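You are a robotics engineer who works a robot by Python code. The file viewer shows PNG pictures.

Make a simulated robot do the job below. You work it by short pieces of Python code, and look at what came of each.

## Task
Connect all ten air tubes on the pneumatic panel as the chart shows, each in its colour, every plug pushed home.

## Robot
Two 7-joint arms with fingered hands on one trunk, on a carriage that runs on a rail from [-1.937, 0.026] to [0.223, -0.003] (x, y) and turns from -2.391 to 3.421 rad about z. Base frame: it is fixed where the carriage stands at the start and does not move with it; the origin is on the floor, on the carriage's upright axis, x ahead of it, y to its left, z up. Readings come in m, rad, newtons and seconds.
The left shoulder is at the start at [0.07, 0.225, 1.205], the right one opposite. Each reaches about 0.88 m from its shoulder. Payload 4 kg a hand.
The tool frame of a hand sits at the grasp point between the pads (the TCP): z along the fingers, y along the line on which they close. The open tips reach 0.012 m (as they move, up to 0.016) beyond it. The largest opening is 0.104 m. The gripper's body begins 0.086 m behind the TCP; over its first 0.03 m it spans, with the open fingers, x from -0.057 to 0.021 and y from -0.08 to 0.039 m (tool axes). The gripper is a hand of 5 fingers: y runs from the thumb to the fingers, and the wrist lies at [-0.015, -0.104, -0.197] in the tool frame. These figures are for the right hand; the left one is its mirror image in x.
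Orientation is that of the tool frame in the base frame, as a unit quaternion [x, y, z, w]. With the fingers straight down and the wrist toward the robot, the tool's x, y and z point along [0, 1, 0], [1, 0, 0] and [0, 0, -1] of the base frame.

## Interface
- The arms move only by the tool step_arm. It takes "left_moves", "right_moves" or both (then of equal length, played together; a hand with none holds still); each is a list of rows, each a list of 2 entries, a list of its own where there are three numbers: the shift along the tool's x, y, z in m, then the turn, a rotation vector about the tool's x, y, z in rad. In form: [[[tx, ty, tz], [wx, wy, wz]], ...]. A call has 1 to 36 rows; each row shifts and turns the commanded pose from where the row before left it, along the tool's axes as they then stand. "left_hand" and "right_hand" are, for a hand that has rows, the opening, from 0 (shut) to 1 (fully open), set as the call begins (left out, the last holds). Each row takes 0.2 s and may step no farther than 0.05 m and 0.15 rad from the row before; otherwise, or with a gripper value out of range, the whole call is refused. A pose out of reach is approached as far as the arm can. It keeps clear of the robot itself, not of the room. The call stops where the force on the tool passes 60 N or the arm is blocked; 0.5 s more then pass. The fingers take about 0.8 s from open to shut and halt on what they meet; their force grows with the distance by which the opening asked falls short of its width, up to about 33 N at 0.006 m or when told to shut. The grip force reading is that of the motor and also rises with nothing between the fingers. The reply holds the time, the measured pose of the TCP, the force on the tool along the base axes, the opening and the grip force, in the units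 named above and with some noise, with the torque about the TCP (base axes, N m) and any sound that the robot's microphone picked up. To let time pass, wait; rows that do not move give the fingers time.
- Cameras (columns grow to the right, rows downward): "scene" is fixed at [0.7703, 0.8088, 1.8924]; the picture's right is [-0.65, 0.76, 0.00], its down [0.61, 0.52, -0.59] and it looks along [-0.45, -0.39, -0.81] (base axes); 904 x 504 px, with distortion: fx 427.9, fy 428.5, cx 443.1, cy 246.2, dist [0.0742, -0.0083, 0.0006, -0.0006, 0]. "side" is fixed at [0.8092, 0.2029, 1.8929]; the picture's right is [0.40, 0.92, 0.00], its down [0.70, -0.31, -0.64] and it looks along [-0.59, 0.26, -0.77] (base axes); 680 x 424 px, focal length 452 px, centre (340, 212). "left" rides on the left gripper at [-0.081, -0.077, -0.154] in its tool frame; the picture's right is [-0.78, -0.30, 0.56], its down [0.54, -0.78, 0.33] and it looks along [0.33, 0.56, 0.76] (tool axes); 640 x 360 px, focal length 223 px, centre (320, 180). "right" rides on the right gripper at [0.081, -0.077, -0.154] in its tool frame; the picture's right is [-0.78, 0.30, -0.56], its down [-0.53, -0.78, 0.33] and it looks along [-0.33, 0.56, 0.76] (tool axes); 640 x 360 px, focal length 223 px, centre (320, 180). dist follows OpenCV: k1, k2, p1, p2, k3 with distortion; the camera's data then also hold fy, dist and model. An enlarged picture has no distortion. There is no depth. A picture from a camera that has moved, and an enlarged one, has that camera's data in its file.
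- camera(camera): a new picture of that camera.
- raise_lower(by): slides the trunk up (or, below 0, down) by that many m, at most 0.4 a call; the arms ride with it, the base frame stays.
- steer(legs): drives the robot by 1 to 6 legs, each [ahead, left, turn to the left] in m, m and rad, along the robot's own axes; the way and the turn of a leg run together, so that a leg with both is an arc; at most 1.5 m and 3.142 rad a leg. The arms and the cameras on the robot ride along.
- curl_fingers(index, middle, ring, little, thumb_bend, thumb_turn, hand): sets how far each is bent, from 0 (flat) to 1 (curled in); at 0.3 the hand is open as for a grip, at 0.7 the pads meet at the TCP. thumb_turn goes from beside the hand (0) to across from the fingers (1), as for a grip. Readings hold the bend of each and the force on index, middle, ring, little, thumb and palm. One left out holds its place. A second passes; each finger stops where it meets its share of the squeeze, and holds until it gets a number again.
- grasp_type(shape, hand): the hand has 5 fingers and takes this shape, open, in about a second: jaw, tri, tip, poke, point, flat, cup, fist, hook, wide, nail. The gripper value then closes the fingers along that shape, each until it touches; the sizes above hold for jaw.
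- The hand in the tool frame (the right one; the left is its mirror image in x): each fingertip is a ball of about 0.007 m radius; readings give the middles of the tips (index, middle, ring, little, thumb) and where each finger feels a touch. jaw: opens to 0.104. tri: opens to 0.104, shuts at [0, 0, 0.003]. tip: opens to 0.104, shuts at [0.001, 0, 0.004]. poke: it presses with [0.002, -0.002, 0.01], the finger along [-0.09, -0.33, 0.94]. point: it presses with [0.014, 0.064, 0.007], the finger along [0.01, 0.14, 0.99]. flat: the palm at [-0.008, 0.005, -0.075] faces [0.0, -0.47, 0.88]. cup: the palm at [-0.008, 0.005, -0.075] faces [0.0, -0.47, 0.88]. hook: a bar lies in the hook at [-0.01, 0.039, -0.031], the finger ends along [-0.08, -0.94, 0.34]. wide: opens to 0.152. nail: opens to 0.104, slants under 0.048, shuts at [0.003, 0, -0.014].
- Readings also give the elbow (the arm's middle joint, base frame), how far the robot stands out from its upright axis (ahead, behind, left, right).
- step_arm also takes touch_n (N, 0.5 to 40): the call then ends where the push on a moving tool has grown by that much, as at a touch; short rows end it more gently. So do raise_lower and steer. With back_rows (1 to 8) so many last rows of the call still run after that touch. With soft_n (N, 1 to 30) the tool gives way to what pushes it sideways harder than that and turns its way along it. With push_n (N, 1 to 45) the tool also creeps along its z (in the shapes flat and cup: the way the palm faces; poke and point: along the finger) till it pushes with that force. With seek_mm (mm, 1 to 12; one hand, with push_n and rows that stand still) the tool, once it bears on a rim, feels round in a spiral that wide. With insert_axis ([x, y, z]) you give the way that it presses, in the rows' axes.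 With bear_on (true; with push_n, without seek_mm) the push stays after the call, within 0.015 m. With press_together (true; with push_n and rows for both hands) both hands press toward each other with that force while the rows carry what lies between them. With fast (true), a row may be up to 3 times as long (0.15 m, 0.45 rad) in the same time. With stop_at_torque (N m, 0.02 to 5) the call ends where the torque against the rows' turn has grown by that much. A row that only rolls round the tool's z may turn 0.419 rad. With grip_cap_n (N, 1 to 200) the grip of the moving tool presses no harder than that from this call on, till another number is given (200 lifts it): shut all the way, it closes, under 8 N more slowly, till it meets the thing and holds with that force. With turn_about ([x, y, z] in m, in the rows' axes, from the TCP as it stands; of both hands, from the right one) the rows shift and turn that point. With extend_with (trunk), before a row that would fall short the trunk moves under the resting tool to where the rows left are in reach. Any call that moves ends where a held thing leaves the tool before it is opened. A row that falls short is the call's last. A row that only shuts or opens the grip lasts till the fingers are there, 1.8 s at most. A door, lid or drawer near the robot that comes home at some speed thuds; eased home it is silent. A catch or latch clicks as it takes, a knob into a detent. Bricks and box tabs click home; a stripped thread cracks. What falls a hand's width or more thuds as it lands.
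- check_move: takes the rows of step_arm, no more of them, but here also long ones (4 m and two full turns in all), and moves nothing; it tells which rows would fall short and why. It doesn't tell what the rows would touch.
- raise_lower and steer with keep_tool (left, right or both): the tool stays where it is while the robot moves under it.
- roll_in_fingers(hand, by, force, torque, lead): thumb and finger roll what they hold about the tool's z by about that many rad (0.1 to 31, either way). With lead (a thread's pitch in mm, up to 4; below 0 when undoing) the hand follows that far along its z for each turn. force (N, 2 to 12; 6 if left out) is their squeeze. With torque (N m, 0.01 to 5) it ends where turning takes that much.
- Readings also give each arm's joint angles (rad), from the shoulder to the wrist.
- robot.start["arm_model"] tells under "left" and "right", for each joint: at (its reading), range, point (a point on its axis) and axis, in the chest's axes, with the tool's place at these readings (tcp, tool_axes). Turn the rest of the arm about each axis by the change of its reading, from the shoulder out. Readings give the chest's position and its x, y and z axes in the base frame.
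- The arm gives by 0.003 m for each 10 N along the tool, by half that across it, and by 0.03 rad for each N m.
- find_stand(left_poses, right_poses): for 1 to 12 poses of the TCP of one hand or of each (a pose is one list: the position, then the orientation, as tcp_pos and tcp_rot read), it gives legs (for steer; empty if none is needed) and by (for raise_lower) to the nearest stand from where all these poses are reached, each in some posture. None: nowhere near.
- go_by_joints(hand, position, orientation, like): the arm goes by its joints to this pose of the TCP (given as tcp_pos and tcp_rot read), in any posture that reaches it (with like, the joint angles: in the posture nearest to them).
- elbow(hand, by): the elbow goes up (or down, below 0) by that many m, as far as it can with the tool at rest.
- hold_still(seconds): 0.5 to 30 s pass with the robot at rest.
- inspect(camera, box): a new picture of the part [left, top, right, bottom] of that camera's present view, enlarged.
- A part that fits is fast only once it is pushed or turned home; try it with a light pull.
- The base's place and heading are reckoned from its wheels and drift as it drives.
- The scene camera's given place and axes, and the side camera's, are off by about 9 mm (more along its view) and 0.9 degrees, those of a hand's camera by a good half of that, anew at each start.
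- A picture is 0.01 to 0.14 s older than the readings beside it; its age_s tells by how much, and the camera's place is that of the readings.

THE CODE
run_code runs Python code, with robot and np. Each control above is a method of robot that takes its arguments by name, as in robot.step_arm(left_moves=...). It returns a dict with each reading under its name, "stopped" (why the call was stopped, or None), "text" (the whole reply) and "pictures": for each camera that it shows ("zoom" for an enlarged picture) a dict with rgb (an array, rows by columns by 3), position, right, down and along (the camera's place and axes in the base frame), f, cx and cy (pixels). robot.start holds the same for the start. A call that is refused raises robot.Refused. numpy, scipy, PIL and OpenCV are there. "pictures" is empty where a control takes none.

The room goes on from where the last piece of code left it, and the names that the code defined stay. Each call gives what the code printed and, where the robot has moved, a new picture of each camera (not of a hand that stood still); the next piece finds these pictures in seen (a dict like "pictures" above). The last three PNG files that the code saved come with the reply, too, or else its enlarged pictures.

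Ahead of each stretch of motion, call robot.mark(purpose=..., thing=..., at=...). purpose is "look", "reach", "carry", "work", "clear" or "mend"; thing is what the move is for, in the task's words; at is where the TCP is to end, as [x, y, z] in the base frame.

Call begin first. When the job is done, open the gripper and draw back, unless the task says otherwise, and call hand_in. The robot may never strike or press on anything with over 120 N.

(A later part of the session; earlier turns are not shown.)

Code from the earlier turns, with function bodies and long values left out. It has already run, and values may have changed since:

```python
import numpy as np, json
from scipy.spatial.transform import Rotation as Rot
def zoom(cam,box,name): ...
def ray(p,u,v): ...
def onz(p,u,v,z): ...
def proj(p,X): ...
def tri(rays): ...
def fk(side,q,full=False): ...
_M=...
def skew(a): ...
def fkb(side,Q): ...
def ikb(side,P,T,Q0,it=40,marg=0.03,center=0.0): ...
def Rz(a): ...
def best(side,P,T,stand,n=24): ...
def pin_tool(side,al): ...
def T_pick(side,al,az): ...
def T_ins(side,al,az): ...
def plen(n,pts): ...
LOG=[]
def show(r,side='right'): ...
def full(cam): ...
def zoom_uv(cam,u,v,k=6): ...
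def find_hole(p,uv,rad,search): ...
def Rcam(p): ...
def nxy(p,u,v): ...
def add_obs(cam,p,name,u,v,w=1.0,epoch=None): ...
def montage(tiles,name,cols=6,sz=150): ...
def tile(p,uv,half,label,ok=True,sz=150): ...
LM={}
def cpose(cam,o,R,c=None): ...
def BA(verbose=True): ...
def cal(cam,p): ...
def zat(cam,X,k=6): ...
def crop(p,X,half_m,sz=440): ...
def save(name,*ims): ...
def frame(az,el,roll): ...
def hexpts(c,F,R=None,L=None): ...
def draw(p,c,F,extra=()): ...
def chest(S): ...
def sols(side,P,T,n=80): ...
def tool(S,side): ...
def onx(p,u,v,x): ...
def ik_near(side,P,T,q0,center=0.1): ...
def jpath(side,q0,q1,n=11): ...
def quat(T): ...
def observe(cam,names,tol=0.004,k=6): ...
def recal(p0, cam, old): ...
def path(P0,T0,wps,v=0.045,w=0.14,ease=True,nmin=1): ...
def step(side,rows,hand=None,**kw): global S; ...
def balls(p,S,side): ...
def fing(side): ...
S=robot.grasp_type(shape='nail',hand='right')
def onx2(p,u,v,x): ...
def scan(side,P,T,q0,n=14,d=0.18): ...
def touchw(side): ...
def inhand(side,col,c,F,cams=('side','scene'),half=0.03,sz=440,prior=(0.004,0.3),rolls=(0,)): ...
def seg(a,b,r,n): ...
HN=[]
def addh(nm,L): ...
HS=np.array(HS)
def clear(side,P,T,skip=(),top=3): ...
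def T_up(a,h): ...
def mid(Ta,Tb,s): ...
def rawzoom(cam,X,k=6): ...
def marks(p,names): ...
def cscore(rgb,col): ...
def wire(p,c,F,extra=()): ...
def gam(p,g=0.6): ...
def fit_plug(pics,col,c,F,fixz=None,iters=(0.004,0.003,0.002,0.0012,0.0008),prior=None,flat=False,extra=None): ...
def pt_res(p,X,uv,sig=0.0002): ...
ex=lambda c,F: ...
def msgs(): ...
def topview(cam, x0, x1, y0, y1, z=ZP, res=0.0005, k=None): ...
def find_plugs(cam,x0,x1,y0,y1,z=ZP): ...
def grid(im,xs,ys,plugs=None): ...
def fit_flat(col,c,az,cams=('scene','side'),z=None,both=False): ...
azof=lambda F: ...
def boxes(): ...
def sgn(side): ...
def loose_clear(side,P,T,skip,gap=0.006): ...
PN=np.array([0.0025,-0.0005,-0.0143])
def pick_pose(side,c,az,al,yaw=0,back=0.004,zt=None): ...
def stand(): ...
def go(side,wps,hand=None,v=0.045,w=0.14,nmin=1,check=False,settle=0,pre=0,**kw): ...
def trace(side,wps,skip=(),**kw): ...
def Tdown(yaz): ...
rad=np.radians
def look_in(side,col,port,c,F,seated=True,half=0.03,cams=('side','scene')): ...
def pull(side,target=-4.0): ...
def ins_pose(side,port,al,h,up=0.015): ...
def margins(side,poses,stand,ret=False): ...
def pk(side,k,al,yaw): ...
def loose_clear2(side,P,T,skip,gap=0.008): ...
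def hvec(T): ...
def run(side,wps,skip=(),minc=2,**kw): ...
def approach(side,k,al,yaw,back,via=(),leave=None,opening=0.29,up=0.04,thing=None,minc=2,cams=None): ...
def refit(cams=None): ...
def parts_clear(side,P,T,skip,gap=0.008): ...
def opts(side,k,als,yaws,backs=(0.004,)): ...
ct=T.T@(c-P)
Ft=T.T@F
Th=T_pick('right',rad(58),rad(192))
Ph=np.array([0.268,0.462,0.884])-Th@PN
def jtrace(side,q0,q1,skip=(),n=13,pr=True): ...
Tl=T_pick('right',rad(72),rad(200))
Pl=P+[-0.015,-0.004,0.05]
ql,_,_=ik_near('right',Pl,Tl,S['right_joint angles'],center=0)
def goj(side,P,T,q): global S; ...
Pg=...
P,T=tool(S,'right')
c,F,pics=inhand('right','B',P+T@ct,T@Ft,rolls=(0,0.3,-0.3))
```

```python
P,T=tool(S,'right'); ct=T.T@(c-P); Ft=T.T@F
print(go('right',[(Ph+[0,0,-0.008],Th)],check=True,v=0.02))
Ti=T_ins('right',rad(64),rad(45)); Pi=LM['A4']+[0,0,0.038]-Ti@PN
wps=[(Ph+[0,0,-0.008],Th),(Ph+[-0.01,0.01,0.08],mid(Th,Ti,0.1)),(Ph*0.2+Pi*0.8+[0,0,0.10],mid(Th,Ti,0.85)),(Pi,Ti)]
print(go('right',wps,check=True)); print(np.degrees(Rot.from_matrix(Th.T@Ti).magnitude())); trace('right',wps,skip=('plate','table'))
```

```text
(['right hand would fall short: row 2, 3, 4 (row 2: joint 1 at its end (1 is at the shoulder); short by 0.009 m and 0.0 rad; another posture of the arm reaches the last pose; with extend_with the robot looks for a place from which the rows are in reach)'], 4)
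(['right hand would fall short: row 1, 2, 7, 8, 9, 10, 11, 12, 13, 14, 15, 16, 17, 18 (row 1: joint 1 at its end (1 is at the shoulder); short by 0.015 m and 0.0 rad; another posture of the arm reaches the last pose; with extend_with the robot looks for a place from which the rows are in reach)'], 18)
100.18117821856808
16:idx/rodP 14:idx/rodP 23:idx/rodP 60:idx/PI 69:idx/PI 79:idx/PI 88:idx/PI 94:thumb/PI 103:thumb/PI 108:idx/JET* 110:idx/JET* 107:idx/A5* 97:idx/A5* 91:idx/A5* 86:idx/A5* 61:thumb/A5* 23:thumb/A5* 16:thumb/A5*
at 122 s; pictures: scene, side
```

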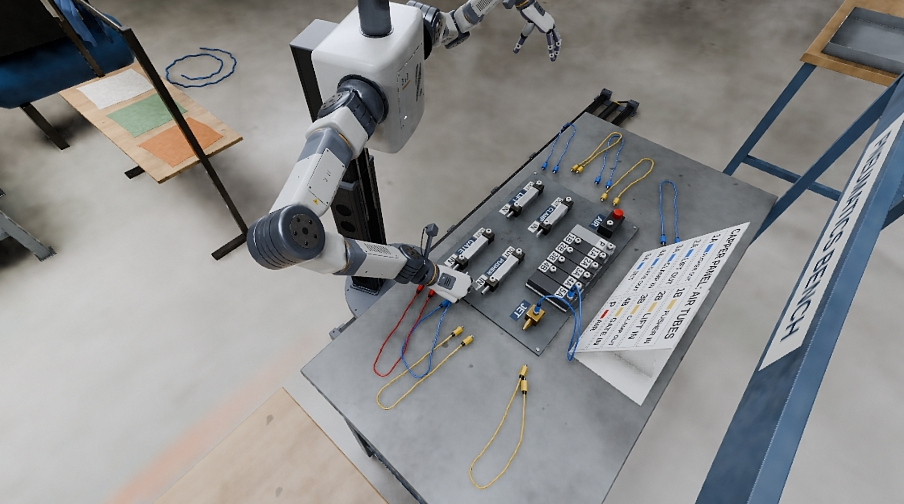

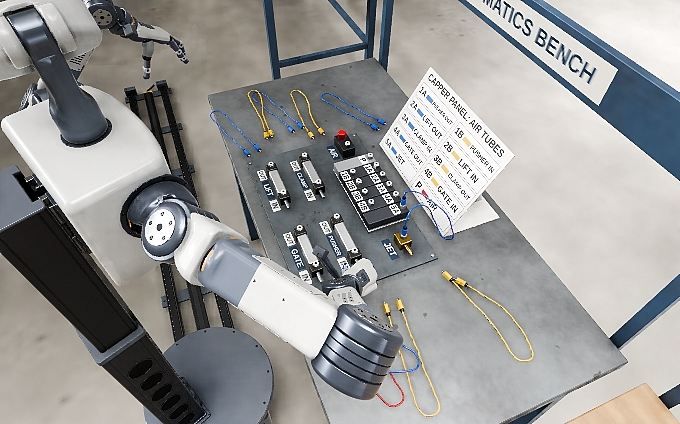

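```python
def family(side,P,T,q0,n=9,d=0.36):
    C,Rc=chest(S); Pc=Rc.T@(P-C); Tc=Rc.T@T; q00=ikb(side,Pc,Tc,np.array([q0],float),it=60,marg=-1)[0][0]; out=[q00]
    for sg in (-1,1):
        q=q00.copy(); prev=None
        for k in range(n):
            p,R,pts,axs=fkb(side,q[None]); J=np.concatenate([np.cross(axs[0],p[0]-pts[0]),0.25*axs[0]],1).T; nv=np.linalg.svd(J)[2][-1]
            if prev is None: nv=nv*sg
            elif nv@prev<0: nv=-nv
            prev=nv; q=ikb(side,Pc,Tc,(q+nv*d)[None],it=15,marg=-1)[0][0]; out.append(q.copy())
    rg=_M[side]['rg']; return [q for q in out if (q>rg[:,0]+0.2).all() and (q<rg[:,1]-0.2).all() and (Rc@fkb(side,q[None])[2][0,3]+C)[2]>1.08]
done=False
for up in (0.03,0.05,0.08):
    Pg=Ph+[0,0,up]; fam=[q for q in family('right',Pg,Th,[-0.06,1.55,-0.8,2.17,-0.19,-0.29,2.2]) if q[4]<1.5]
    fam.sort(key=lambda q:np.abs(q-S['right_joint angles']).sum())
    for q in fam:
        jt=jtrace('right',S['right_joint angles'],q,pr=False)
        if jt[0]<15 or jt[1]>0.22: continue
        try: goj('right',Pg,Th,q); done=True; print(up,np.round(q,2),jt); break
        except robot.Refused as ex_: print(up,np.round(q,2),np.round(jt,2),ex_)
    if done: break
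```

```text
0.03 [-0.65  1.08  0.03  2.13  0.79 -0.44  0.89] [24.    0.11  0.54] it found no way there; nothing moved
0.03 [-0.63  0.92  0.11  2.13  0.91 -0.58  0.65] [24.    0.12  0.56] it found no way there; nothing moved
0.03 [-0.58  0.72  0.21  2.13  0.97 -0.75  0.45] [24.    0.12  0.62] it found no way there; nothing moved
0.03 [-0.65  1.21 -0.05  2.13  0.62 -0.36  1.14] [24.    0.12  0.54] it found no way there; nothing moved
0.03 [-0.62  1.3  -0.13  2.13  0.42 -0.31  1.41] [24.    0.12  0.56] it found no way there; nothing moved
0.03 [-0.56  1.37 -0.24  2.13  0.22 -0.28  1.66] [24.    0.13  0.6 ] it found no way there; nothing moved
0.03 [-0.45  1.43 -0.38  2.13  0.03 -0.28  1.89] [24.    0.14  0.63] it found no way there; nothing moved
0.03 [-0.29  1.47 -0.57  2.13 -0.12 -0.28  2.06] [24.    0.15  0.66] it found no way there; nothing moved
0.03 [-0.07  1.49 -0.81  2.13 -0.21 -0.28  2.18] [24.    0.15  0.67] it found no way there; nothing moved
0.03 [ 0.17  1.51 -1.06  2.13 -0.27 -0.29  2.25] [24.    0.15  0.68] it found no way there; nothing moved
0.03 [ 0.41  1.51 -1.31  2.13 -0.32 -0.29  2.31] [24.    0.15  0.68] it found no way there; nothing moved
0.03 [ 0.66  1.51 -1.57  2.13 -0.36 -0.3   2.36] [24.    0.16  0.68] it found no way there; nothing moved
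0.03 [ 0.91  1.51 -1.82  2.13 -0.4  -0.3   2.41] [22.    0.16  0.68] it found no way there; nothing moved
0.03 [ 1.15  1.51 -2.08  2.13 -0.44 -0.31  2.46] [20.    0.16  0.68] it found no way there; nothing moved
0.03 [ 1.39  1.49 -2.33  2.13 -0.49 -0.32  2.53] [17.    0.17  0.7 ] it found no way there; nothing moved
0.05 [-0.7   1.1   0.11  2.18  0.82 -0.48  0.9 ] [40.    0.12  0.58] it found no way there; nothing moved
0.05 [-0.65  0.92  0.18  2.18  0.93 -0.62  0.67] [40.    0.12  0.61] it found no way there; nothing moved
0.05 [-0.73  1.23  0.06  2.18  0.65 -0.38  1.15] [40.    0.12  0.58] it found no way there; nothing moved
0.05 [-0.58  0.72  0.25  2.18  0.98 -0.8   0.47] [40.    0.13  0.67] it found no way there; nothing moved
0.05 [-0.74  1.34  0.01  2.18  0.45 -0.32  1.42] [40.    0.13  0.61] it found no way there; nothing moved
0.05 [-0.73  1.42 -0.05  2.18  0.24 -0.29  1.68] [40.    0.14  0.65] it found no way there; nothing moved
0.05 [-0.68  1.48 -0.14  2.18  0.04 -0.28  1.93] [40.    0.15  0.69] it found no way there; nothing moved
0.05 [-0.54  1.52 -0.3   2.18 -0.09 -0.29  2.09] [39.    0.16  0.71] it found no way there; nothing moved
0.05 [-0.31  1.54 -0.55  2.18 -0.16 -0.29  2.16] [39.    0.16  0.72] it found no way there; nothing moved
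0.05 [-0.06  1.55 -0.8   2.18 -0.18 -0.29  2.2 ] [40.    0.15  0.71] it found no way there; nothing moved
0.05 [ 0.19  1.55 -1.06  2.18 -0.2  -0.29  2.22] [40.    0.15  0.69] it found no way there; nothing moved
0.05 [ 0.45  1.56 -1.31  2.18 -0.21 -0.29  2.23] [40.    0.15  0.68] it found no way there; nothing moved
0.05 [ 0.7   1.56 -1.57  2.18 -0.22 -0.29  2.24] [40.    0.15  0.66] it found no way there; nothing moved
0.05 [ 0.95  1.56 -1.82  2.18 -0.24 -0.29  2.26] [40.    0.15  0.65] it found no way there; nothing moved
0.05 [ 1.21  1.55 -2.08  2.18 -0.25 -0.3   2.27] [40.    0.15  0.64] it found no way there; nothing moved
0.05 [ 1.46  1.55 -2.33  2.18 -0.26 -0.3   2.29] [40.    0.15  0.63] it found no way there; nothing moved
0.08 [-0.48  1.71 -0.39  2.24 -0.38 -0.32  2.51] [40.    0.19  0.86] it found no way there; nothing moved
0.08 [-0.28  1.67 -0.56  2.24 -0.24 -0.3   2.35] [40.    0.17  0.8 ] it found no way there; nothing moved
0.08 [-0.63  1.79 -0.29  2.24 -0.56 -0.35  2.74] [32.    0.21  0.96] it found no way there; nothing moved
0.08 [-0.04  1.64 -0.78  2.24 -0.15 -0.29  2.23] [40.    0.16  0.75] it found no way there; nothing moved
0.08 [ 0.21  1.63 -1.02  2.24 -0.09 -0.29  2.16] [40.    0.15  0.71] it found no way there; nothing moved
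0.08 [ 0.46  1.62 -1.27  2.24 -0.04 -0.29  2.1 ] [40.    0.15  0.67] it found no way there; nothing moved
0.08 [ 0.71  1.62 -1.51  2.24 -0.   -0.29  2.06] [40.    0.14  0.64] it found no way there; nothing moved
0.08 [ 0.97  1.62 -1.76  2.24  0.04 -0.29  2.01] [40.    0.13  0.61] it found no way there; nothing moved
0.08 [ 1.22  1.63 -2.01  2.24  0.08 -0.29  1.96] [40.    0.13  0.58] it found no way there; nothing moved
0.08 [ 1.47  1.63 -2.25  2.24  0.13 -0.29  1.89] [40.    0.12  0.54] it found no way there; nothing moved
at 122 s; pictures: scene, side
```

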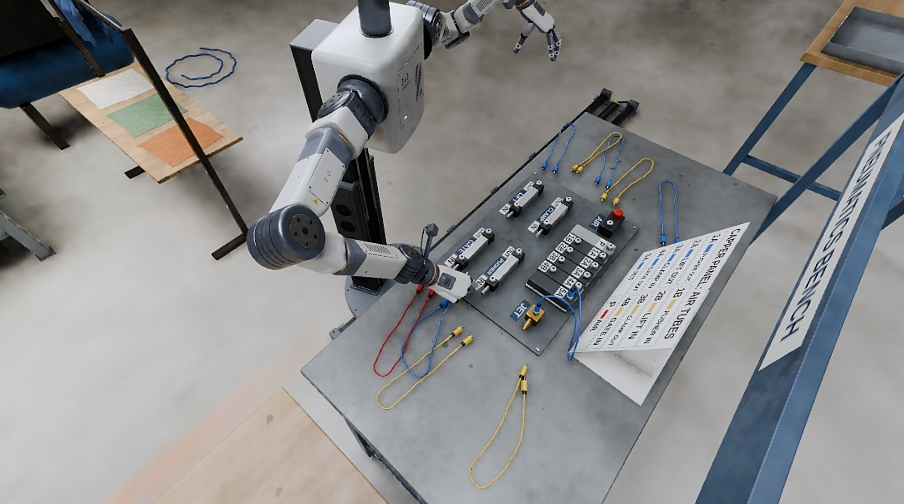

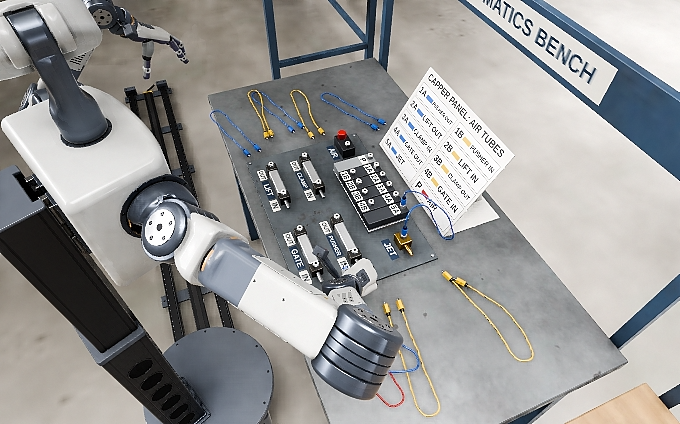

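```python
import inspect as _ins
print(robot.start['arm_model']['right'])
a=full('scene'); b=full('side'); c_=full('right')
save('a.png',a); save('b.png',b); save('c.png',c_)
```

```text
{'at': [1.80327, 0.09425, -1.35664, 1.22766, -2.01481, 1.58493, -2.05582], 'range': [[-1.15192, 2.96706], [-0.40143, 2.56563], [-2.56563, 2.56563], [0.03491, 2.51327], [-2.86234, 2.86234], [-2.00713, 2.00713], [-3.00197, 3.00197]], 'point': [[0.07, -0.155, 0.0], [0.07, -0.225, 0.0], [0.1688, -0.2346, 0.0234], [0.4002, -0.2375, 0.0826], [0.4554, -0.1553, 0.1152], [0.5346, 0.0372, 0.1788], [0.5677, 0.0372, 0.1348]], 'axis': [[0.0, -1.0, 0.0], [0.2305, 0.0, -0.9731], [0.9688, -0.094, 0.2294], [-0.2446, -0.2116, 0.9462], [0.364, 0.8845, 0.2919], [-0.7064, 0.4664, -0.5324], [0.6018, -0.0001, -0.7986]], 'slides': [False, False, False, False, False, False, False], 'tcp': [0.639, 0.0522, -0.0185], 'tool_axes': [[0.0002, 1.0, 0.0], [1.0, -0.0002, 0.0], [0.0, 0.0, -1.0]]}
at 122 s; pictures: a.png, b.png, c.png
```

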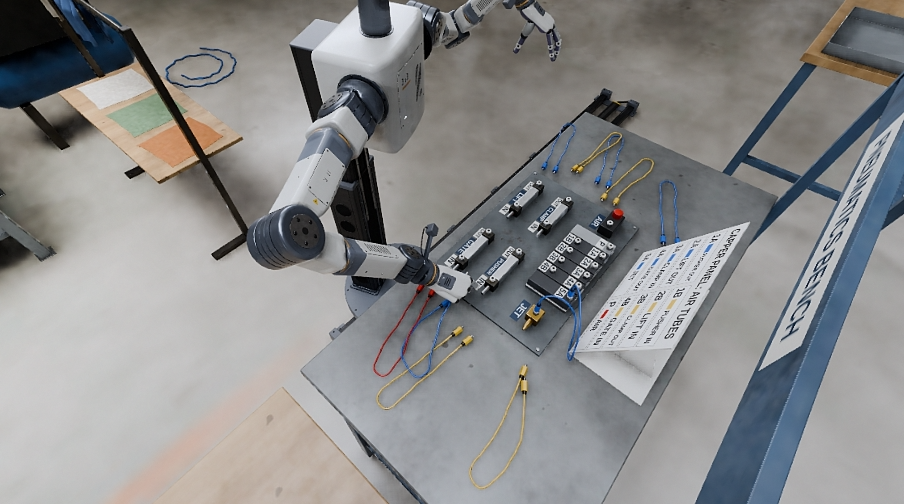

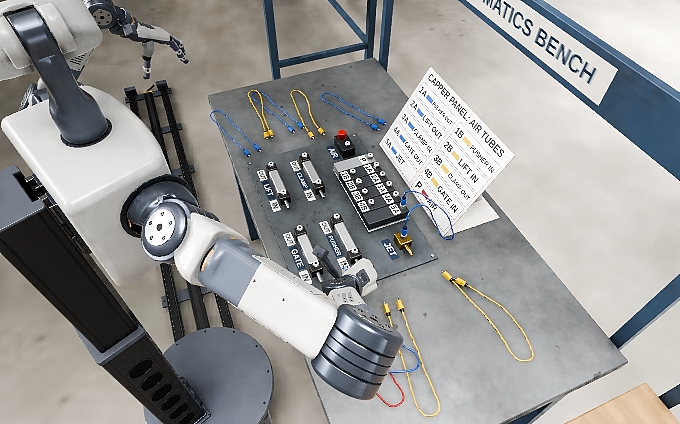

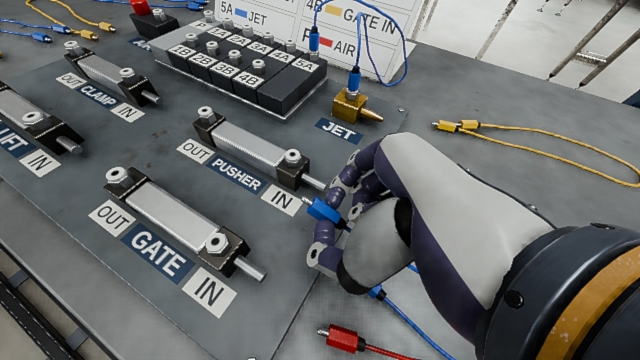

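```python
print([(n,np.round(h,3).tolist()) for n,h in zip(HN,HS) if n not in('idx','thumb','mid','ring','lit')][:60], set(HN))
for al in (60,66,72,78,84):
    print(al,[(h,clear('right',*ins_pose('right','A4',al,h,0.016),skip=('A4',),top=1)[0]) for h in (15,25,35,45,55,65,75,90,105,120)])
```

```text
[('palm', [0.002, 0.018, -0.08, 0.022]), ('palm', [0.002, -0.01, -0.1, 0.022]), ('palm', [0.002, -0.04, -0.118, 0.022]), ('palm', [-0.035, 0.018, -0.08, 0.022]), ('palm', [-0.035, -0.01, -0.1, 0.022]), ('palm', [-0.035, -0.04, -0.118, 0.022]), ('wrist', [-0.015, -0.065, -0.145, 0.042]), ('wrist', [-0.015, -0.1, -0.19, 0.06]), ('cam', [0.085, -0.084, -0.163, 0.021]), ('cam', [0.07, -0.084, -0.165, 0.007]), ('cam', [0.053, -0.084, -0.167, 0.007]), ('cam', [0.037, -0.085, -0.168, 0.007]), ('cam', [0.02, -0.085, -0.17, 0.007])] {'wrist', 'palm', 'idx', 'cam', 'ring', 'mid', 'thumb', 'lit'}
60 [(15, (9, 'cam', 'manifold')), (25, (18, 'thumb', 'manifold')), (35, (18, 'thumb', 'manifold')), (45, (15, 'thumb', 'A5*')), (55, (11, 'thumb', 'A5*')), (65, (5, 'thumb', 'A5*')), (75, (-2, 'thumb', 'A5*')), (90, (-11, 'thumb', 'A5*')), (105, (-12, 'thumb', 'A5*')), (120, (-14, 'thumb', 'A5*'))]
66 [(15, (-9, 'cam', 'manifold')), (25, (8, 'cam', 'manifold')), (35, (14, 'cam', 'rodC')), (45, (15, 'idx', 'A3')), (55, (6, 'cam', 'PO')), (65, (-11, 'cam', 'PO')), (75, (-1, 'thumb', 'A5*')), (90, (-11, 'thumb', 'A5*')), (105, (-12, 'thumb', 'A5*')), (120, (-14, 'thumb', 'A5*'))]
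72 [(15, (-18, 'cam', 'manifold')), (25, (4, 'cam', 'cylC')), (35, (1, 'cam', 'rodC')), (45, (13, 'cam', 'plate')), (55, (-4, 'cam', 'cylP')), (65, (-27, 'cam', 'PO')), (75, (-18, 'cam', 'cylP')), (90, (-14, 'cam', 'cylP')), (105, (-12, 'thumb', 'A5*')), (120, (-15, 'thumb', 'A5*'))]
78 [(15, (-19, 'cam', 'manifold')), (25, (-4, 'cam', 'plate')), (35, (-4, 'cam', 'plate')), (45, (-4, 'cam', 'plate')), (55, (-7, 'cam', 'cylP')), (65, (-31, 'cam', 'cylP')), (75, (-27, 'cam', 'cylP')), (90, (-11, 'cam', 'cylP')), (105, (-12, 'thumb', 'A5*')), (120, (-16, 'thumb', 'A5*'))]
84 [(15, (-21, 'cam', 'plate')), (25, (-21, 'cam', 'plate')), (35, (-21, 'cam', 'plate')), (45, (-21, 'cam', 'plate')), (55, (-21, 'cam', 'plate')), (65, (-25, 'cam', 'cylP')), (75, (-21, 'cam', 'cylP')), (90, (-21, 'cam', 'plate')), (105, (-21, 'cam', 'plate')), (120, (-21, 'cam', 'plate'))]
at 122 s; pictures: none, as the robot has not moved
```

```python
q0=np.array(S['right_joint angles'])
P4,T4=ins_pose('right','A4',68,45,0.09)
for q,e in sols('right',P4,T4,200): print(np.round(q,2),np.round(e,2)); 
qa=ik_near('right',P4,T4,[0.77,0.35,-1.18,1.34,-0.43,-1.31,0.29])[0]
for q in family('right',P4,T4,qa):
    print(np.round(q,2)); print(jtrace('right',q0,q,n=17))
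```

```text
[ 0.8   0.39 -1.08  1.5  -0.39 -1.41  0.12] [0.33 0.41 1.09]
[ 1.65  0.25 -2.38  1.5  -2.72  1.39 -2.15] [0.26 0.48 1.32]
[ 0.86  0.41 -1.17  1.5   2.81  1.43 -2.96] [0.33 0.42 1.1 ]
[ 0.91  0.43 -1.24  1.5  -0.29 -1.44  0.23]
  path (0.26 0.46 0.92|40) (0.27 0.46 0.92|43) (0.28 0.46 0.89|23) (0.27 0.45 0.85|-18) (0.25 0.47 0.80|-49) (0.22 0.51 0.78|-76) (0.18 0.57 0.80|-64) (0.14 0.65 0.87|-44) (0.08 0.71 1.01|53)
(-77, np.float64(0.5555621075703885), np.float64(2.3101993114485033))
[ 1.07  0.46 -1.48  1.5  -0.15 -1.48  0.38]
  path (0.26 0.46 0.92|40) (0.28 0.46 0.91|42) (0.28 0.45 0.89|19) (0.26 0.44 0.84|-23) (0.24 0.44 0.80|-55) (0.21 0.48 0.78|-83) (0.17 0.55 0.79|-72) (0.13 0.64 0.87|-48) (0.08 0.71 1.01|53)
(-84, np.float64(0.5766877286869713), np.float64(2.37148235273931))
[ 1.23  0.45 -1.72  1.5  -0.   -1.49  0.54]
  path (0.26 0.46 0.92|40) (0.28 0.46 0.91|41) (0.27 0.44 0.88|16) (0.25 0.42 0.84|-28) (0.22 0.42 0.80|-59) (0.19 0.45 0.77|-88) (0.16 0.52 0.78|-79) (0.12 0.62 0.86|-55) (0.08 0.71 1.01|53)
(-90, np.float64(0.6035517750380776), np.float64(2.4555982859759653))
[ 1.39  0.41 -1.96  1.5   0.15 -1.48  0.69]
  path (0.26 0.46 0.92|40) (0.28 0.45 0.91|41) (0.27 0.43 0.88|9) (0.23 0.40 0.84|-36) (0.19 0.39 0.80|-61) (0.16 0.42 0.77|-90) (0.14 0.49 0.78|-86) (0.11 0.60 0.85|-49) (0.08 0.71 1.01|53)
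(-94, np.float64(0.6407054106042229), np.float64(2.5787424458495805))
[ 1.54  0.34 -2.18  1.5   0.29 -1.44  0.85]
  path (0.26 0.46 0.92|40) (0.28 0.45 0.91|41) (0.26 0.42 0.87|0) (0.21 0.38 0.84|-42) (0.16 0.36 0.80|-65) (0.13 0.38 0.77|-90) (0.12 0.45 0.78|-92) (0.10 0.58 0.84|-38) (0.08 0.71 1.01|53)
(-97, np.float64(0.6935006880276792), np.float64(2.76257148183928))
at 122 s; pictures: none, as the robot has not moved
```

```python
P0,T0=tool(S,'right'); scan('right',P0,T0,q0,n=8)
from scipy.optimize import minimize
C_,Rc_=chest(S); rgR=_M['right']['rg']
def jp(side,qs,n=12):
    C,Rc=chest(S); Q=np.vstack([np.linspace(a,b,n) for a,b in zip(qs[:-1],qs[1:])]); p,R,pts,_=fkb(side,Q); return p@Rc.T+C,Rc@R,pts@Rc.T+C,Q
def cost(q1,qe):
    X,R,pts,Q=jp('right',[q0,q1,qe]); L=np.linalg.norm(np.diff(X,axis=0),axis=1).sum(); A=(Rot.from_matrix(R[:-1]).inv()*Rot.from_matrix(R[1:])).magnitude().sum()
    zmin=np.r_[np.minimum(np.linspace(0.918,1.2,12),0.99),np.full(12,0.99)]
    cam=X+R@np.array([0.085,-0.084,-0.163])
    pen=((zmin-X[:,2]).clip(0)**2).sum()*300+((0.99-cam[:,2]).clip(0)**2).sum()*300+((np.linalg.norm(X-[0.34,0.445,0.866],axis=1)-0.41).clip(0)**2).sum()*300+((X[:,1]-0.71).clip(0)**2).sum()*300
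    return L+0.1*A+pen+((rgR[:,0]+0.25-q1).clip(0)**2+(q1-rgR[:,1]+0.25).clip(0)**2).sum()*10
for qe in family('right',P4,T4,qa)[:3]:
    best_=min((minimize(cost,q0+(qe-q0)*s+np.random.default_rng(i).normal(0,0.3,7),args=(qe,),method='L-BFGS-B') for i,s in enumerate((0.3,0.5,0.5,0.7))),key=lambda r:r.fun)
    q1=best_.x; print(round(best_.fun,3),np.round(q1,2),np.round(qe,2)); print(jtrace('right',q0,q1),jtrace('right',q1,qe))
```

```text
[-1.59  3.25 -0.71  2.18  2.47  1.69  1.12] [0.16 0.45 1.29]
   [-1.46  3.08 -0.57  2.18  2.36  1.53  0.95] [0.22 0.47 1.33]
   [-1.35  2.89 -0.46  2.18  2.27  1.36  0.79] [0.28 0.48 1.36]
   [-1.25  2.68 -0.36  2.18  2.2   1.17  0.63] [0.35 0.47 1.38]
   [-1.17  2.46 -0.27  2.18  2.17  0.97  0.47] [0.42 0.45 1.39]
   [-1.1   2.24 -0.18  2.18  2.17  0.78  0.3 ] [0.49 0.42 1.38]
   [-1.04  2.04 -0.11  2.18  2.22  0.6   0.1 ] [0.54 0.38 1.37]
   [-1.01  1.87 -0.04  2.18  2.34  0.46 -0.13] [0.58 0.35 1.34]
   [-1.    1.74  0.03  2.18  2.51  0.37 -0.39] [0.6  0.32 1.32]
   [-1.07  1.65  0.15  2.18  2.69  0.32 -0.62] [0.61 0.3  1.3 ]
   [-1.23  1.61  0.33  2.18  2.79  0.31 -0.75] [0.62 0.29 1.3 ]
   [-1.47  1.6   0.58  2.18  2.84  0.3  -0.81] [0.62 0.28 1.29]
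   [-1.72  1.59  0.84  2.18  2.86  0.3  -0.84] [0.62 0.28 1.29]
   [-1.97  1.59  1.09  2.18  2.88  0.3  -0.86] [0.62 0.28 1.29]
   [-2.15  1.59  1.28  2.18  2.89  0.3  -0.87] [0.62 0.28 1.29]
   [-2.15  1.59  1.28  2.18  2.89  0.3  -0.87] [0.62 0.28 1.29]
   [-2.15  1.59  1.28  2.18  2.89  0.3  -0.87] [0.62 0.28 1.29]
0.648 [ 0.45  0.31  0.11  1.8   0.68 -1.6  -0.21] [ 0.91  0.43 -1.24  1.5  -0.29 -1.44  0.23]
  path (0.26 0.46 0.92|40) (0.24 0.49 0.97|74) (0.24 0.52 0.99|91) (0.23 0.55 1.00|94) (0.22 0.58 1.00|80) (0.20 0.62 1.00|72) (0.16 0.64 1.03|96)
  path (0.16 0.64 1.03|96) (0.13 0.65 1.02|74) (0.11 0.66 1.01|62) (0.09 0.67 1.00|56) (0.08 0.68 1.00|54) (0.08 0.70 1.00|51) (0.08 0.71 1.01|53)
(40, np.float64(0.26306325608786796), np.float64(1.0862589684463961)) (51, np.float64(0.1318734836255077), np.float64(1.389475367051799))
0.665 [ 0.5   0.42  0.06  1.74  0.82 -1.67 -0.08] [ 1.07  0.46 -1.48  1.5  -0.15 -1.48  0.38]
  path (0.26 0.46 0.92|40) (0.24 0.49 0.97|74) (0.24 0.52 0.99|93) (0.24 0.55 1.00|99) (0.23 0.58 1.00|81) (0.21 0.61 1.01|77) (0.18 0.63 1.04|106)
  path (0.18 0.63 1.04|106) (0.14 0.64 1.03|78) (0.11 0.65 1.01|63) (0.09 0.66 1.00|59) (0.08 0.68 1.00|56) (0.08 0.69 1.00|52) (0.08 0.71 1.01|53)
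(40, np.float64(0.25272764386271096), np.float64(1.0035151237327147)) (52, np.float64(0.15597569242623766), np.float64(1.495040492254548))
0.693 [ 0.56  0.52 -0.    1.69  0.94 -1.72  0.04] [ 1.23  0.45 -1.72  1.5  -0.   -1.49  0.54]
  path (0.26 0.46 0.92|40) (0.25 0.49 0.97|74) (0.24 0.52 0.99|95) (0.24 0.54 1.00|102) (0.24 0.58 1.00|84) (0.22 0.61 1.02|82) (0.19 0.63 1.05|115)
  path (0.19 0.63 1.05|115) (0.14 0.63 1.03|84) (0.11 0.64 1.01|66) (0.09 0.65 1.00|62) (0.08 0.67 1.00|60) (0.08 0.69 1.00|55) (0.08 0.71 1.01|53)
(40, np.float64(0.24506291231205393), np.float64(0.9587476196790911)) (53, np.float64(0.18548334855354545), np.float64(1.5750275656275707))
at 122 s; pictures: none, as the robot has not moved
```

```python
def via_opt(side,q0,qe,other,zlow=0.99,ymax=0.71,avoid=(),seeds=(0.3,0.5,0.5,0.7),reach=0.41):
    rg=_M[side]['rg']; z0=jp(side,[q0,qe])[0][0,2]; ze=jp(side,[q0,qe])[0][-1,2]
    zmin=np.r_[np.minimum(np.linspace(z0-0.002,z0+0.28,12),zlow),np.minimum(np.linspace(ze+0.28,ze-0.002,12),zlow)]
    def cost(q1):
        X,R,pts,Q=jp(side,[q0,q1,qe]); L=np.linalg.norm(np.diff(X,axis=0),axis=1).sum(); A=(Rot.from_matrix(R[:-1]).inv()*Rot.from_matrix(R[1:])).magnitude().sum()
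        cam=X+R@(np.array([0.085,-0.084,-0.163])*sgn(side))
        pen=((zmin-X[:,2]).clip(0)**2).sum()+((np.minimum(zmin,0.96)-cam[:,2]).clip(0)**2).sum()+((X[:,1]-ymax).clip(0)**2).sum()+((1.02-pts[:,3,2]).clip(0)**2).sum()
        if other is not None: pen+=((np.linalg.norm(X-other,axis=1)-reach).clip(0)**2).sum()
        for a,r in avoid: pen+=((r-np.linalg.norm(X[:,:2]-a[:2],axis=1)).clip(0)**2).sum()
        return L+0.1*A+300*pen+((rg[:,0]+0.25-q1).clip(0)**2+(q1-rg[:,1]+0.25).clip(0)**2).sum()*10
    b=min((minimize(cost,q0+(qe-q0)*s+np.random.default_rng(i).normal(0,0.3,7),method='L-BFGS-B') for i,s in enumerate(seeds)),key=lambda r:r.fun)
    print(round(b.fun,3),np.round(b.x,2)); print(jtrace(side,q0,b.x),jtrace(side,b.x,qe)); return b.x
def fkw(side,q):
    C,Rc=chest(S); p,R,pts,_=fkb(side,np.array([q])); return Rc@p[0]+C,Rc@R[0]
P4,T4=ins_pose('right','A4',68,45,0.075); P4=P4-hvec(T4)*0.012
qe=ik_near('right',P4,T4,[0.91,0.43,-1.24,1.5,-0.29,-1.44,0.23])[0]
robot.mark(purpose='carry',thing='blue air tube plug to port 4A',at=ins_pose('right','A4',68,45,0.016)[0].round(3).tolist())
ok=run('right',[(P0+[-0.008,0.02,0.04],T0)],v=0.02,hand=0,grip_cap_n=24); fing('right')
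if ok:
    q1=via_opt('right',np.array(S['right_joint angles']),qe,np.array([0.34,0.445,0.866]),zlow=1.0,avoid=[(LM['JET'],0.07),(LM['A5'],0.05)])
    print(fkw('right',q1)[0])
```

```text
46:idx/rodP 57:idx/rodP 67:idx/PI 71:idx/PI
go 4 rows; stopped None err mm [0.3 1.5 0.6] deg [0.  0.1 0.1] F [0.0, -0.9, 0.3] open 0.0073 q [-0.71  1.89 -0.18  2.22  2.54  0.36 -0.26] []
{'opening': 0.0073, 'finger_force': 24.3, 'finger forces': [22.1, 0.1, 0.1, 0.1, 22.2, 0.0], 'bend': [0.75, 1.0, 1.0, 1.0, 0.5, 1.0], 'touch': [[0.003, 0.0045, -0.0146], None, None, None, [0.0018, -0.0082, -0.0136]], 'wrist_force': [0.0, -0.9, 0.3], 'wrist_torque': [0.0, 0.0, -0.01]} tips [0.0034, 0.0095, -0.0138] [0.0028, -0.0139, -0.0149] stopped None
0.688 [ 0.57  0.13 -0.06  1.82  0.34 -1.63 -0.26]
  path (0.25 0.48 0.96|70) (0.22 0.49 1.00|93) (0.20 0.51 1.01|94) (0.18 0.55 1.00|85) (0.16 0.59 1.00|87) (0.13 0.64 1.02|88) (0.08 0.65 1.06|125)
  path (0.08 0.65 1.06|125) (0.07 0.66 1.05|113) (0.06 0.66 1.03|99) (0.06 0.67 1.02|86) (0.06 0.68 1.01|72) (0.06 0.70 1.00|57) (0.07 0.70 0.99|43)
(70, np.float64(0.29330722951718036), np.float64(1.4064494159593257)) (43, np.float64(0.10255895616988664), np.float64(1.127638918219494))
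[0.0838 0.6462 1.0616]
at 124 s; pictures: scene, right, side
```

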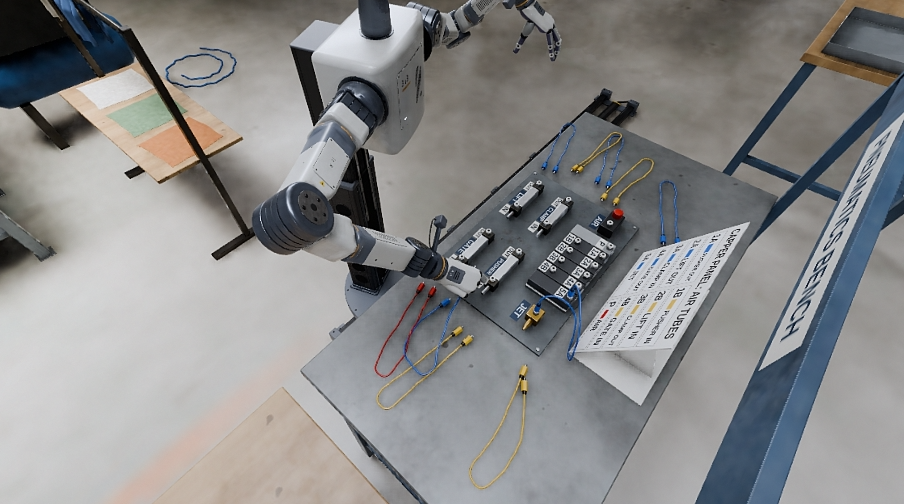

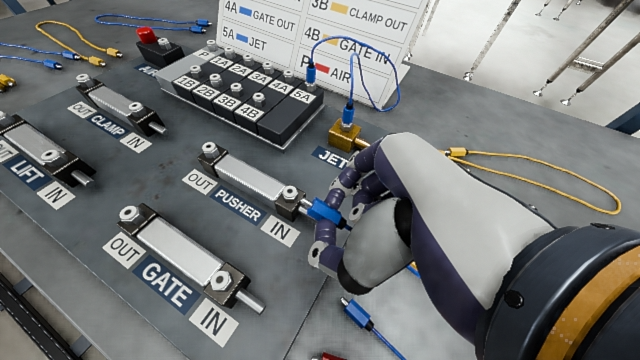

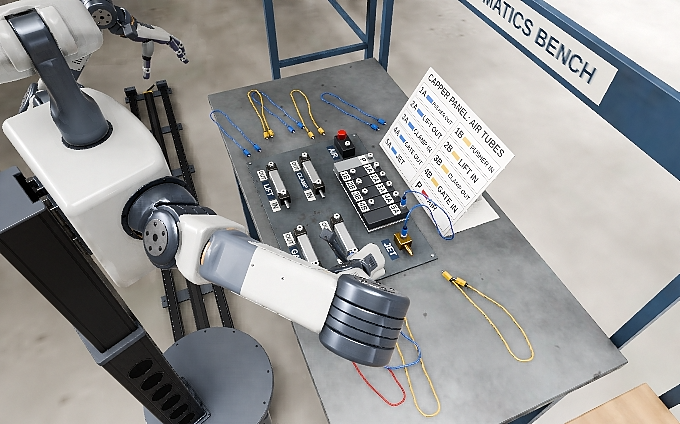

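```python
try:
    if goj('right',*fkw('right',q1),q1):
        qn=np.array(S['right_joint angles']); m=jtrace('right',qn,qe)
        if m[0]>25: goj('right',P4,T4,qe)
except robot.Refused as e: print('refused',e)
fing('right')
```

```text
refused it found no way there; nothing moved
{'opening': 0.0073, 'finger_force': 24.3, 'finger forces': [22.1, 0.1, 0.1, 0.1, 22.2, 0.0], 'bend': [0.75, 1.0, 1.0, 1.0, 0.5, 1.0], 'touch': [[0.003, 0.0045, -0.0146], None, None, None, [0.0018, -0.0082, -0.0136]], 'wrist_force': [0.0, -0.9, 0.3], 'wrist_torque': [0.0, 0.0, -0.01]} tips [0.0034, 0.0095, -0.0138] [0.0028, -0.0139, -0.0149] stopped None
at 124 s; pictures: scene, side
```

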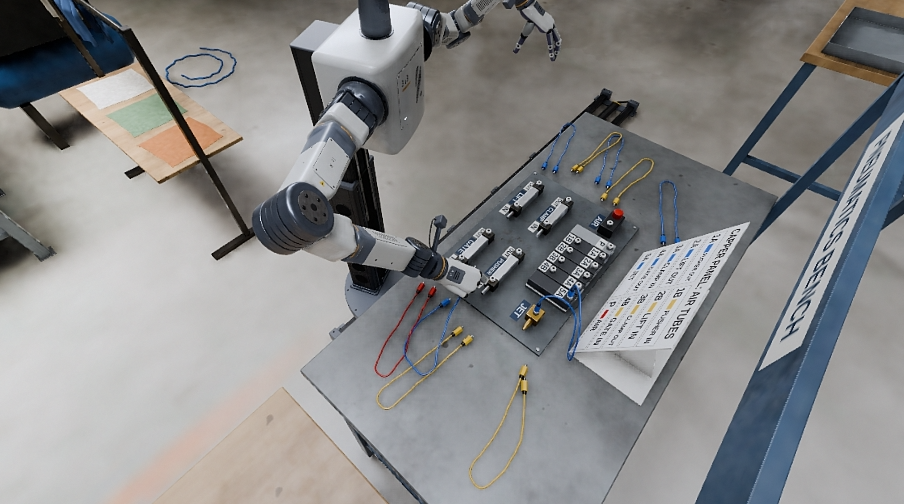

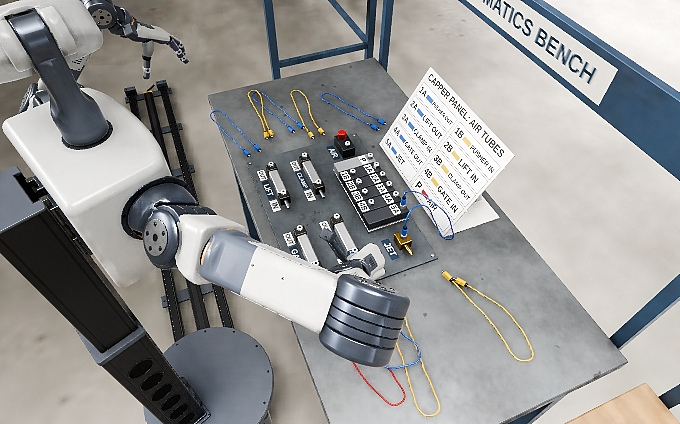

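```python
qn=np.array(S['right_joint angles']); qA=np.array([0.45,0.35,0.05,1.8,0.68,-1.55,-0.21])
done=False
for s in (1.0,0.85,0.7,0.55,0.42):
    q=qn+s*(qA-qn); m=jtrace('right',qn,q,pr=False); Pq,Tq=fkw('right',q); print(s,np.round(q,2),Pq,m)
    if m[0]<45: continue
    try: goj('right',Pq,Tq,q); done=True; break
    except robot.Refused as e: print('refused',e)
```

```text
1.0 [ 0.45  0.35  0.05  1.8   0.68 -1.55 -0.21] [0.1588 0.6433 1.0277] (70, np.float64(0.2316143538896639), np.float64(1.2086368681526924))
refused it found no way there; nothing moved
0.85 [ 0.28  0.58  0.02  1.86  0.96 -1.26 -0.22] [0.1842 0.6276 1.015 ] (70, np.float64(0.19853266868223704), np.float64(1.0648001316796862))
refused it found no way there; nothing moved
0.7 [ 0.1   0.81 -0.02  1.93  1.24 -0.98 -0.22] [0.1978 0.5958 1.0128] (70, np.float64(0.1637158096229195), np.float64(0.9355769985380684))
refused it found no way there; nothing moved
0.55 [-0.07  1.04 -0.05  1.99  1.52 -0.69 -0.23] [0.2041 0.5586 1.0163] (70, np.float64(0.12590739945140628), np.float64(0.8002140193734065))
refused it found no way there; nothing moved
0.42 [-0.23  1.24 -0.09  2.05  1.76 -0.44 -0.24] [0.2074 0.5304 1.0187] (70, np.float64(0.09738562780525976), np.float64(0.6615773795587035))
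refused it found no way there; nothing moved
at 124 s; pictures: scene, side
```

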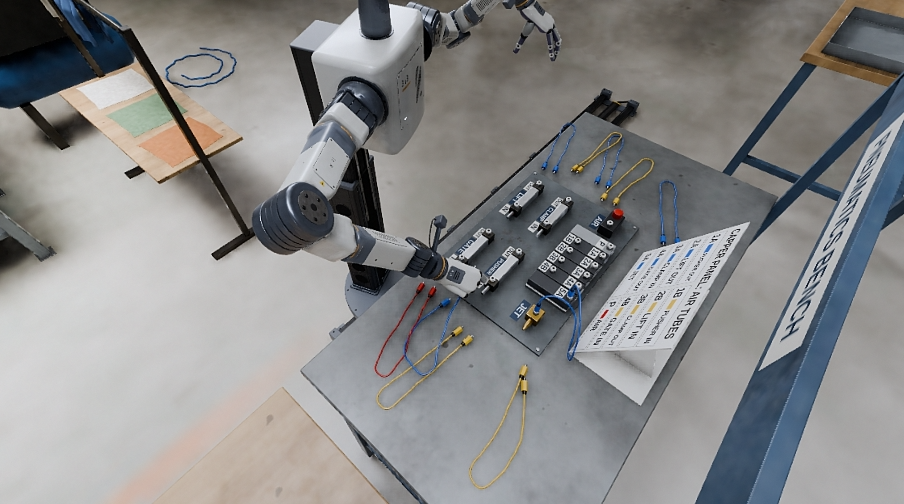

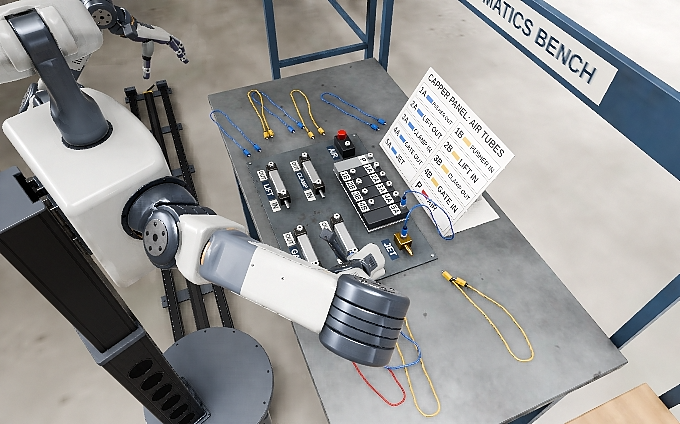

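```python
def jwps(side,qs,n=4):
    out=[]
    for a,b in zip(qs[:-1],qs[1:]):
        for s in np.linspace(0,1,n+1)[1:]: out.append(fkw(side,a+s*(b-a)))
    return out
w=jwps('right',[qn,qA,qe]); print(go('right',w,check=True)); trace('right',w)
w=[(np.array([0.16,0.58,1.03]),mid(tool(S,'right')[1],T4,0.5)),(P4,T4)]; print(go('right',w,check=True)); trace('right',w)
```

```text
(['every row is in reach'], 19)
78:idx/PI 93:idx/PI 101:thumb/PI 104:thumb/PI 106:thumb/PI 107:thumb/PI 89:idx/JET* 84:thumb/JET* 87:idx/A5* 65:idx/A5* 44:idx/A5* 34:idx/A5* 29:idx/A5* 29:idx/A5* 31:thumb/A5* 30:thumb/A5* 33:thumb/A5* 40:thumb/A5* 43:thumb/A5*
(['right hand would fall short: row 4, 5, 6, 7, 8, 9, 10, 11, 12, 13, 14 (row 4: joint 2, 5 at its end (1 is at the shoulder); short by 0.021 m and 0.122 rad; another posture of the arm reaches the last pose; with extend_with the robot looks for a place from which the rows are in reach)'], 14)
76:idx/PI 87:idx/PI 97:thumb/PI 107:thumb/PI 115:idx/JET* 116:idx/JET* 117:idx/JET* 108:idx/A5* 96:idx/A5* 84:idx/A5* 74:idx/A5* 64:thumb/A5* 50:thumb/A5* 46:thumb/A5*
at 124 s; pictures: scene, side
```

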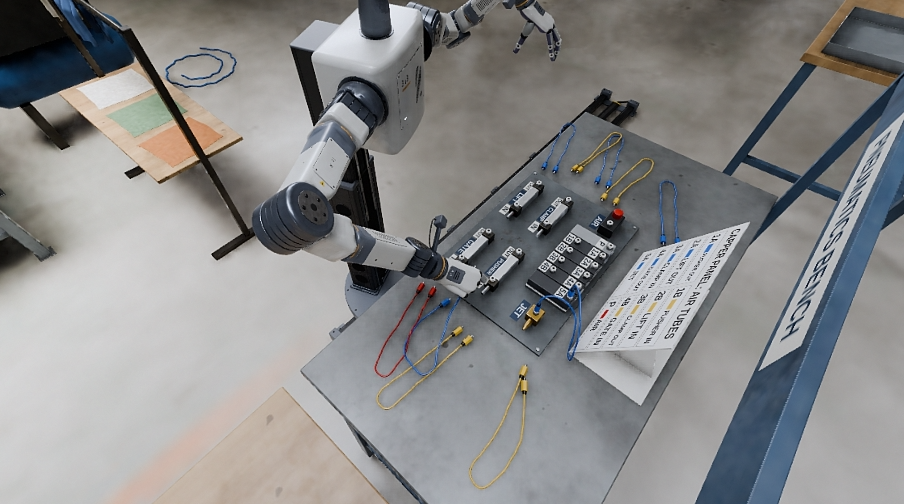

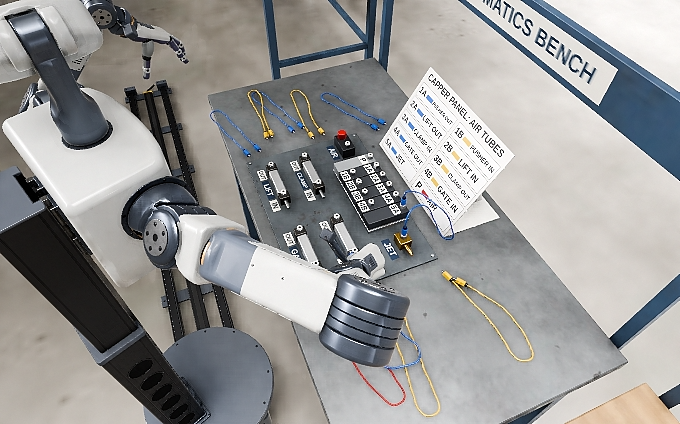

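```python
for qv in (q1,(q1+qA)/2,qA):
    w=jwps('right',[qn,qv,qe]); w[-1]=ins_pose('right','A4',70,45,0.05)
    ck=go('right',w+[ins_pose('right','A4',68,45,0.014)],check=True); print(ck)
    if ck[0][0].startswith('every'): break
ok=run('right',w,skip=('A4',),settle=1,minc=10); fing('right')
if ok:
    P,T=tool(S,'right'); c,F,pics=inhand('right','B',P+T@ct,T@Ft,rolls=(0,0.35,-0.35)); save('p.png',*[wire(gam(p,0.8),c,F,[LM['A4']]) for p in pics])
```

```text
(['every row is in reach'], 22)
77:idx/PI 88:idx/PI 97:idx/PI 97:thumb/PI 93:thumb/PI 88:thumb/PI 85:thumb/PI 93:thumb/PI 83:thumb/JET* 97:idx/A5* 123:idx/A5* 121:idx/A5* 109:thumb/A5* 99:thumb/A5* 89:thumb/A5* 80:thumb/A5* 72:thumb/A5* 61:thumb/A5* 47:thumb/A5* 29:thumb/A5* 21:thumb/A5*
go 22 rows; stopped None err mm [-0.4 -0.5 -1.4] deg [ 0.1  0.  -0. ] F [-0.1, -1.0, 0.5] open 0.0069 q [ 0.96  0.41 -1.44  1.4  -0.28 -1.43  0.39] []
{'opening': 0.0069, 'finger_force': 24.3, 'finger forces': [21.4, 0.0, 0.0, 0.1, 21.4, 0.0], 'bend': [0.75, 1.0, 1.0, 1.0, 0.5, 1.0], 'touch': [[0.004, 0.0045, -0.015], None, None, None, [0.0029, -0.0096, -0.014]], 'wrist_force': [-0.1, -1.0, 0.5], 'wrist_torque': [0.0, -0.01, 0.02]} tips [0.0034, 0.0095, -0.0138] [0.0025, -0.0129, -0.0146] stopped None
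plug [0.0663 0.7011 0.9646] axis [-0.1448 -0.1336 -0.9804] | tool [ 0.0083 -0.0005 -0.0134] [0.9887 0.0066 0.1499] roll 13 58 / 94
at 128 s; pictures: scene, right, side, p.png
```

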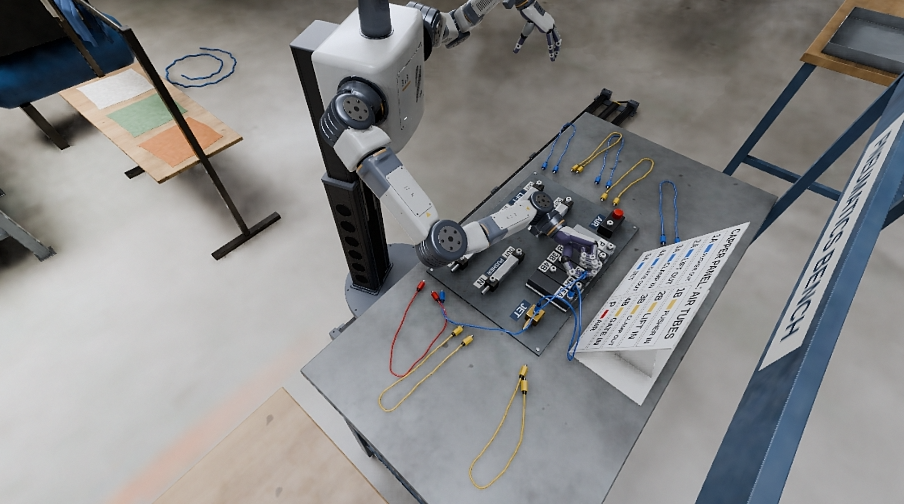

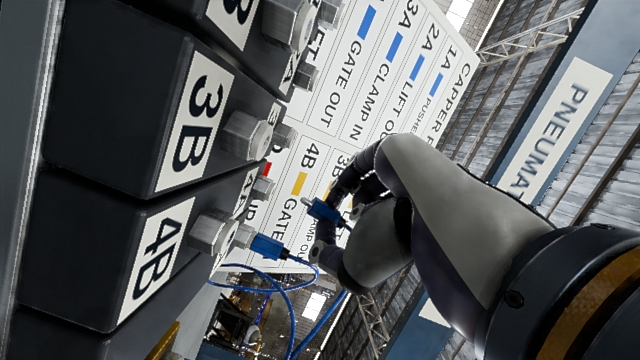

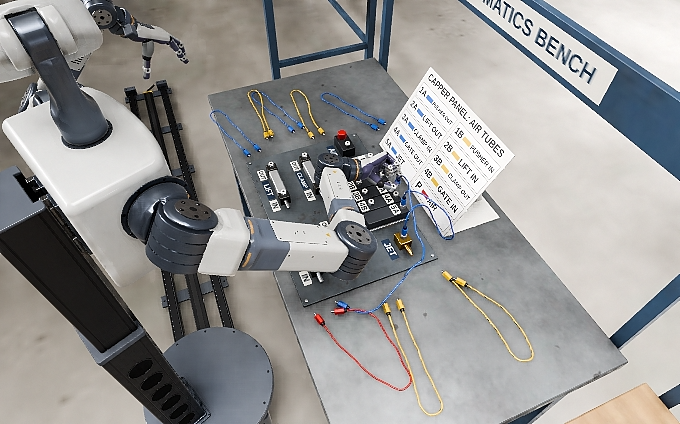

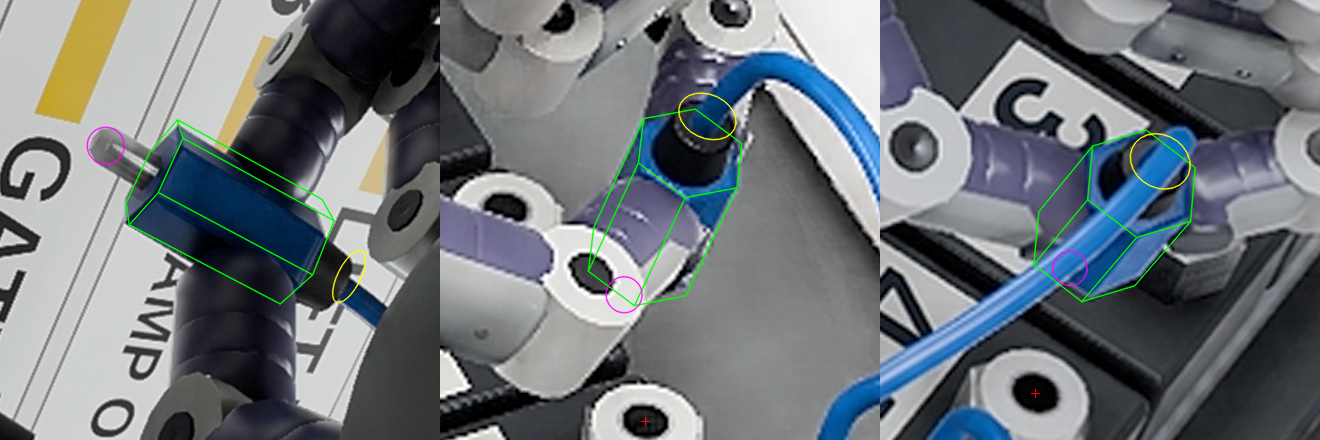

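```python
def hold(side,c,F):
    global ct,Ft
    P,T=tool(S,side); ct=T.T@(c-P); Ft=T.T@F
def now(side):
    P,T=tool(S,side); return P+T@ct,T@Ft
def tip_pose(port,T,up): return LM[port]+[0,0,up]-T@(ct+Ft[:,2]*0.022),T
hold('right',c,F)
T=T_ins('right',rad(72),rad(45)); w=[tip_pose('A4',T,0.0025)]
ok=run('right',w,skip=('A4',),v=0.008,settle=1,minc=5)
c,F=look_in('right','B',LM['A4'],*now('right'),seated=False); hold('right',c,F)
```

```text
18:thumb/A5* 14:thumb/A5* 12:thumb/A5* 11:thumb/A5*
go 5 rows; stopped None err mm [-1.9  0.7  1.4] deg [-0.1  0.  -0.1] F [-0.2, -0.3, 0.7] open 0.0069 q [ 0.94  0.39 -1.45  1.34 -0.32 -1.4   0.42] []
centre [ 1.8  2.8 25.1] tip [-0.8  0.6  3.4] axis [-0.12  -0.101 -0.988] tool [ 0.0085 -0.0016 -0.0127] [0.99 0.01 0.16] {'n': 121, 'good': 43}
at 130 s; pictures: scene, right, side, p.png
```

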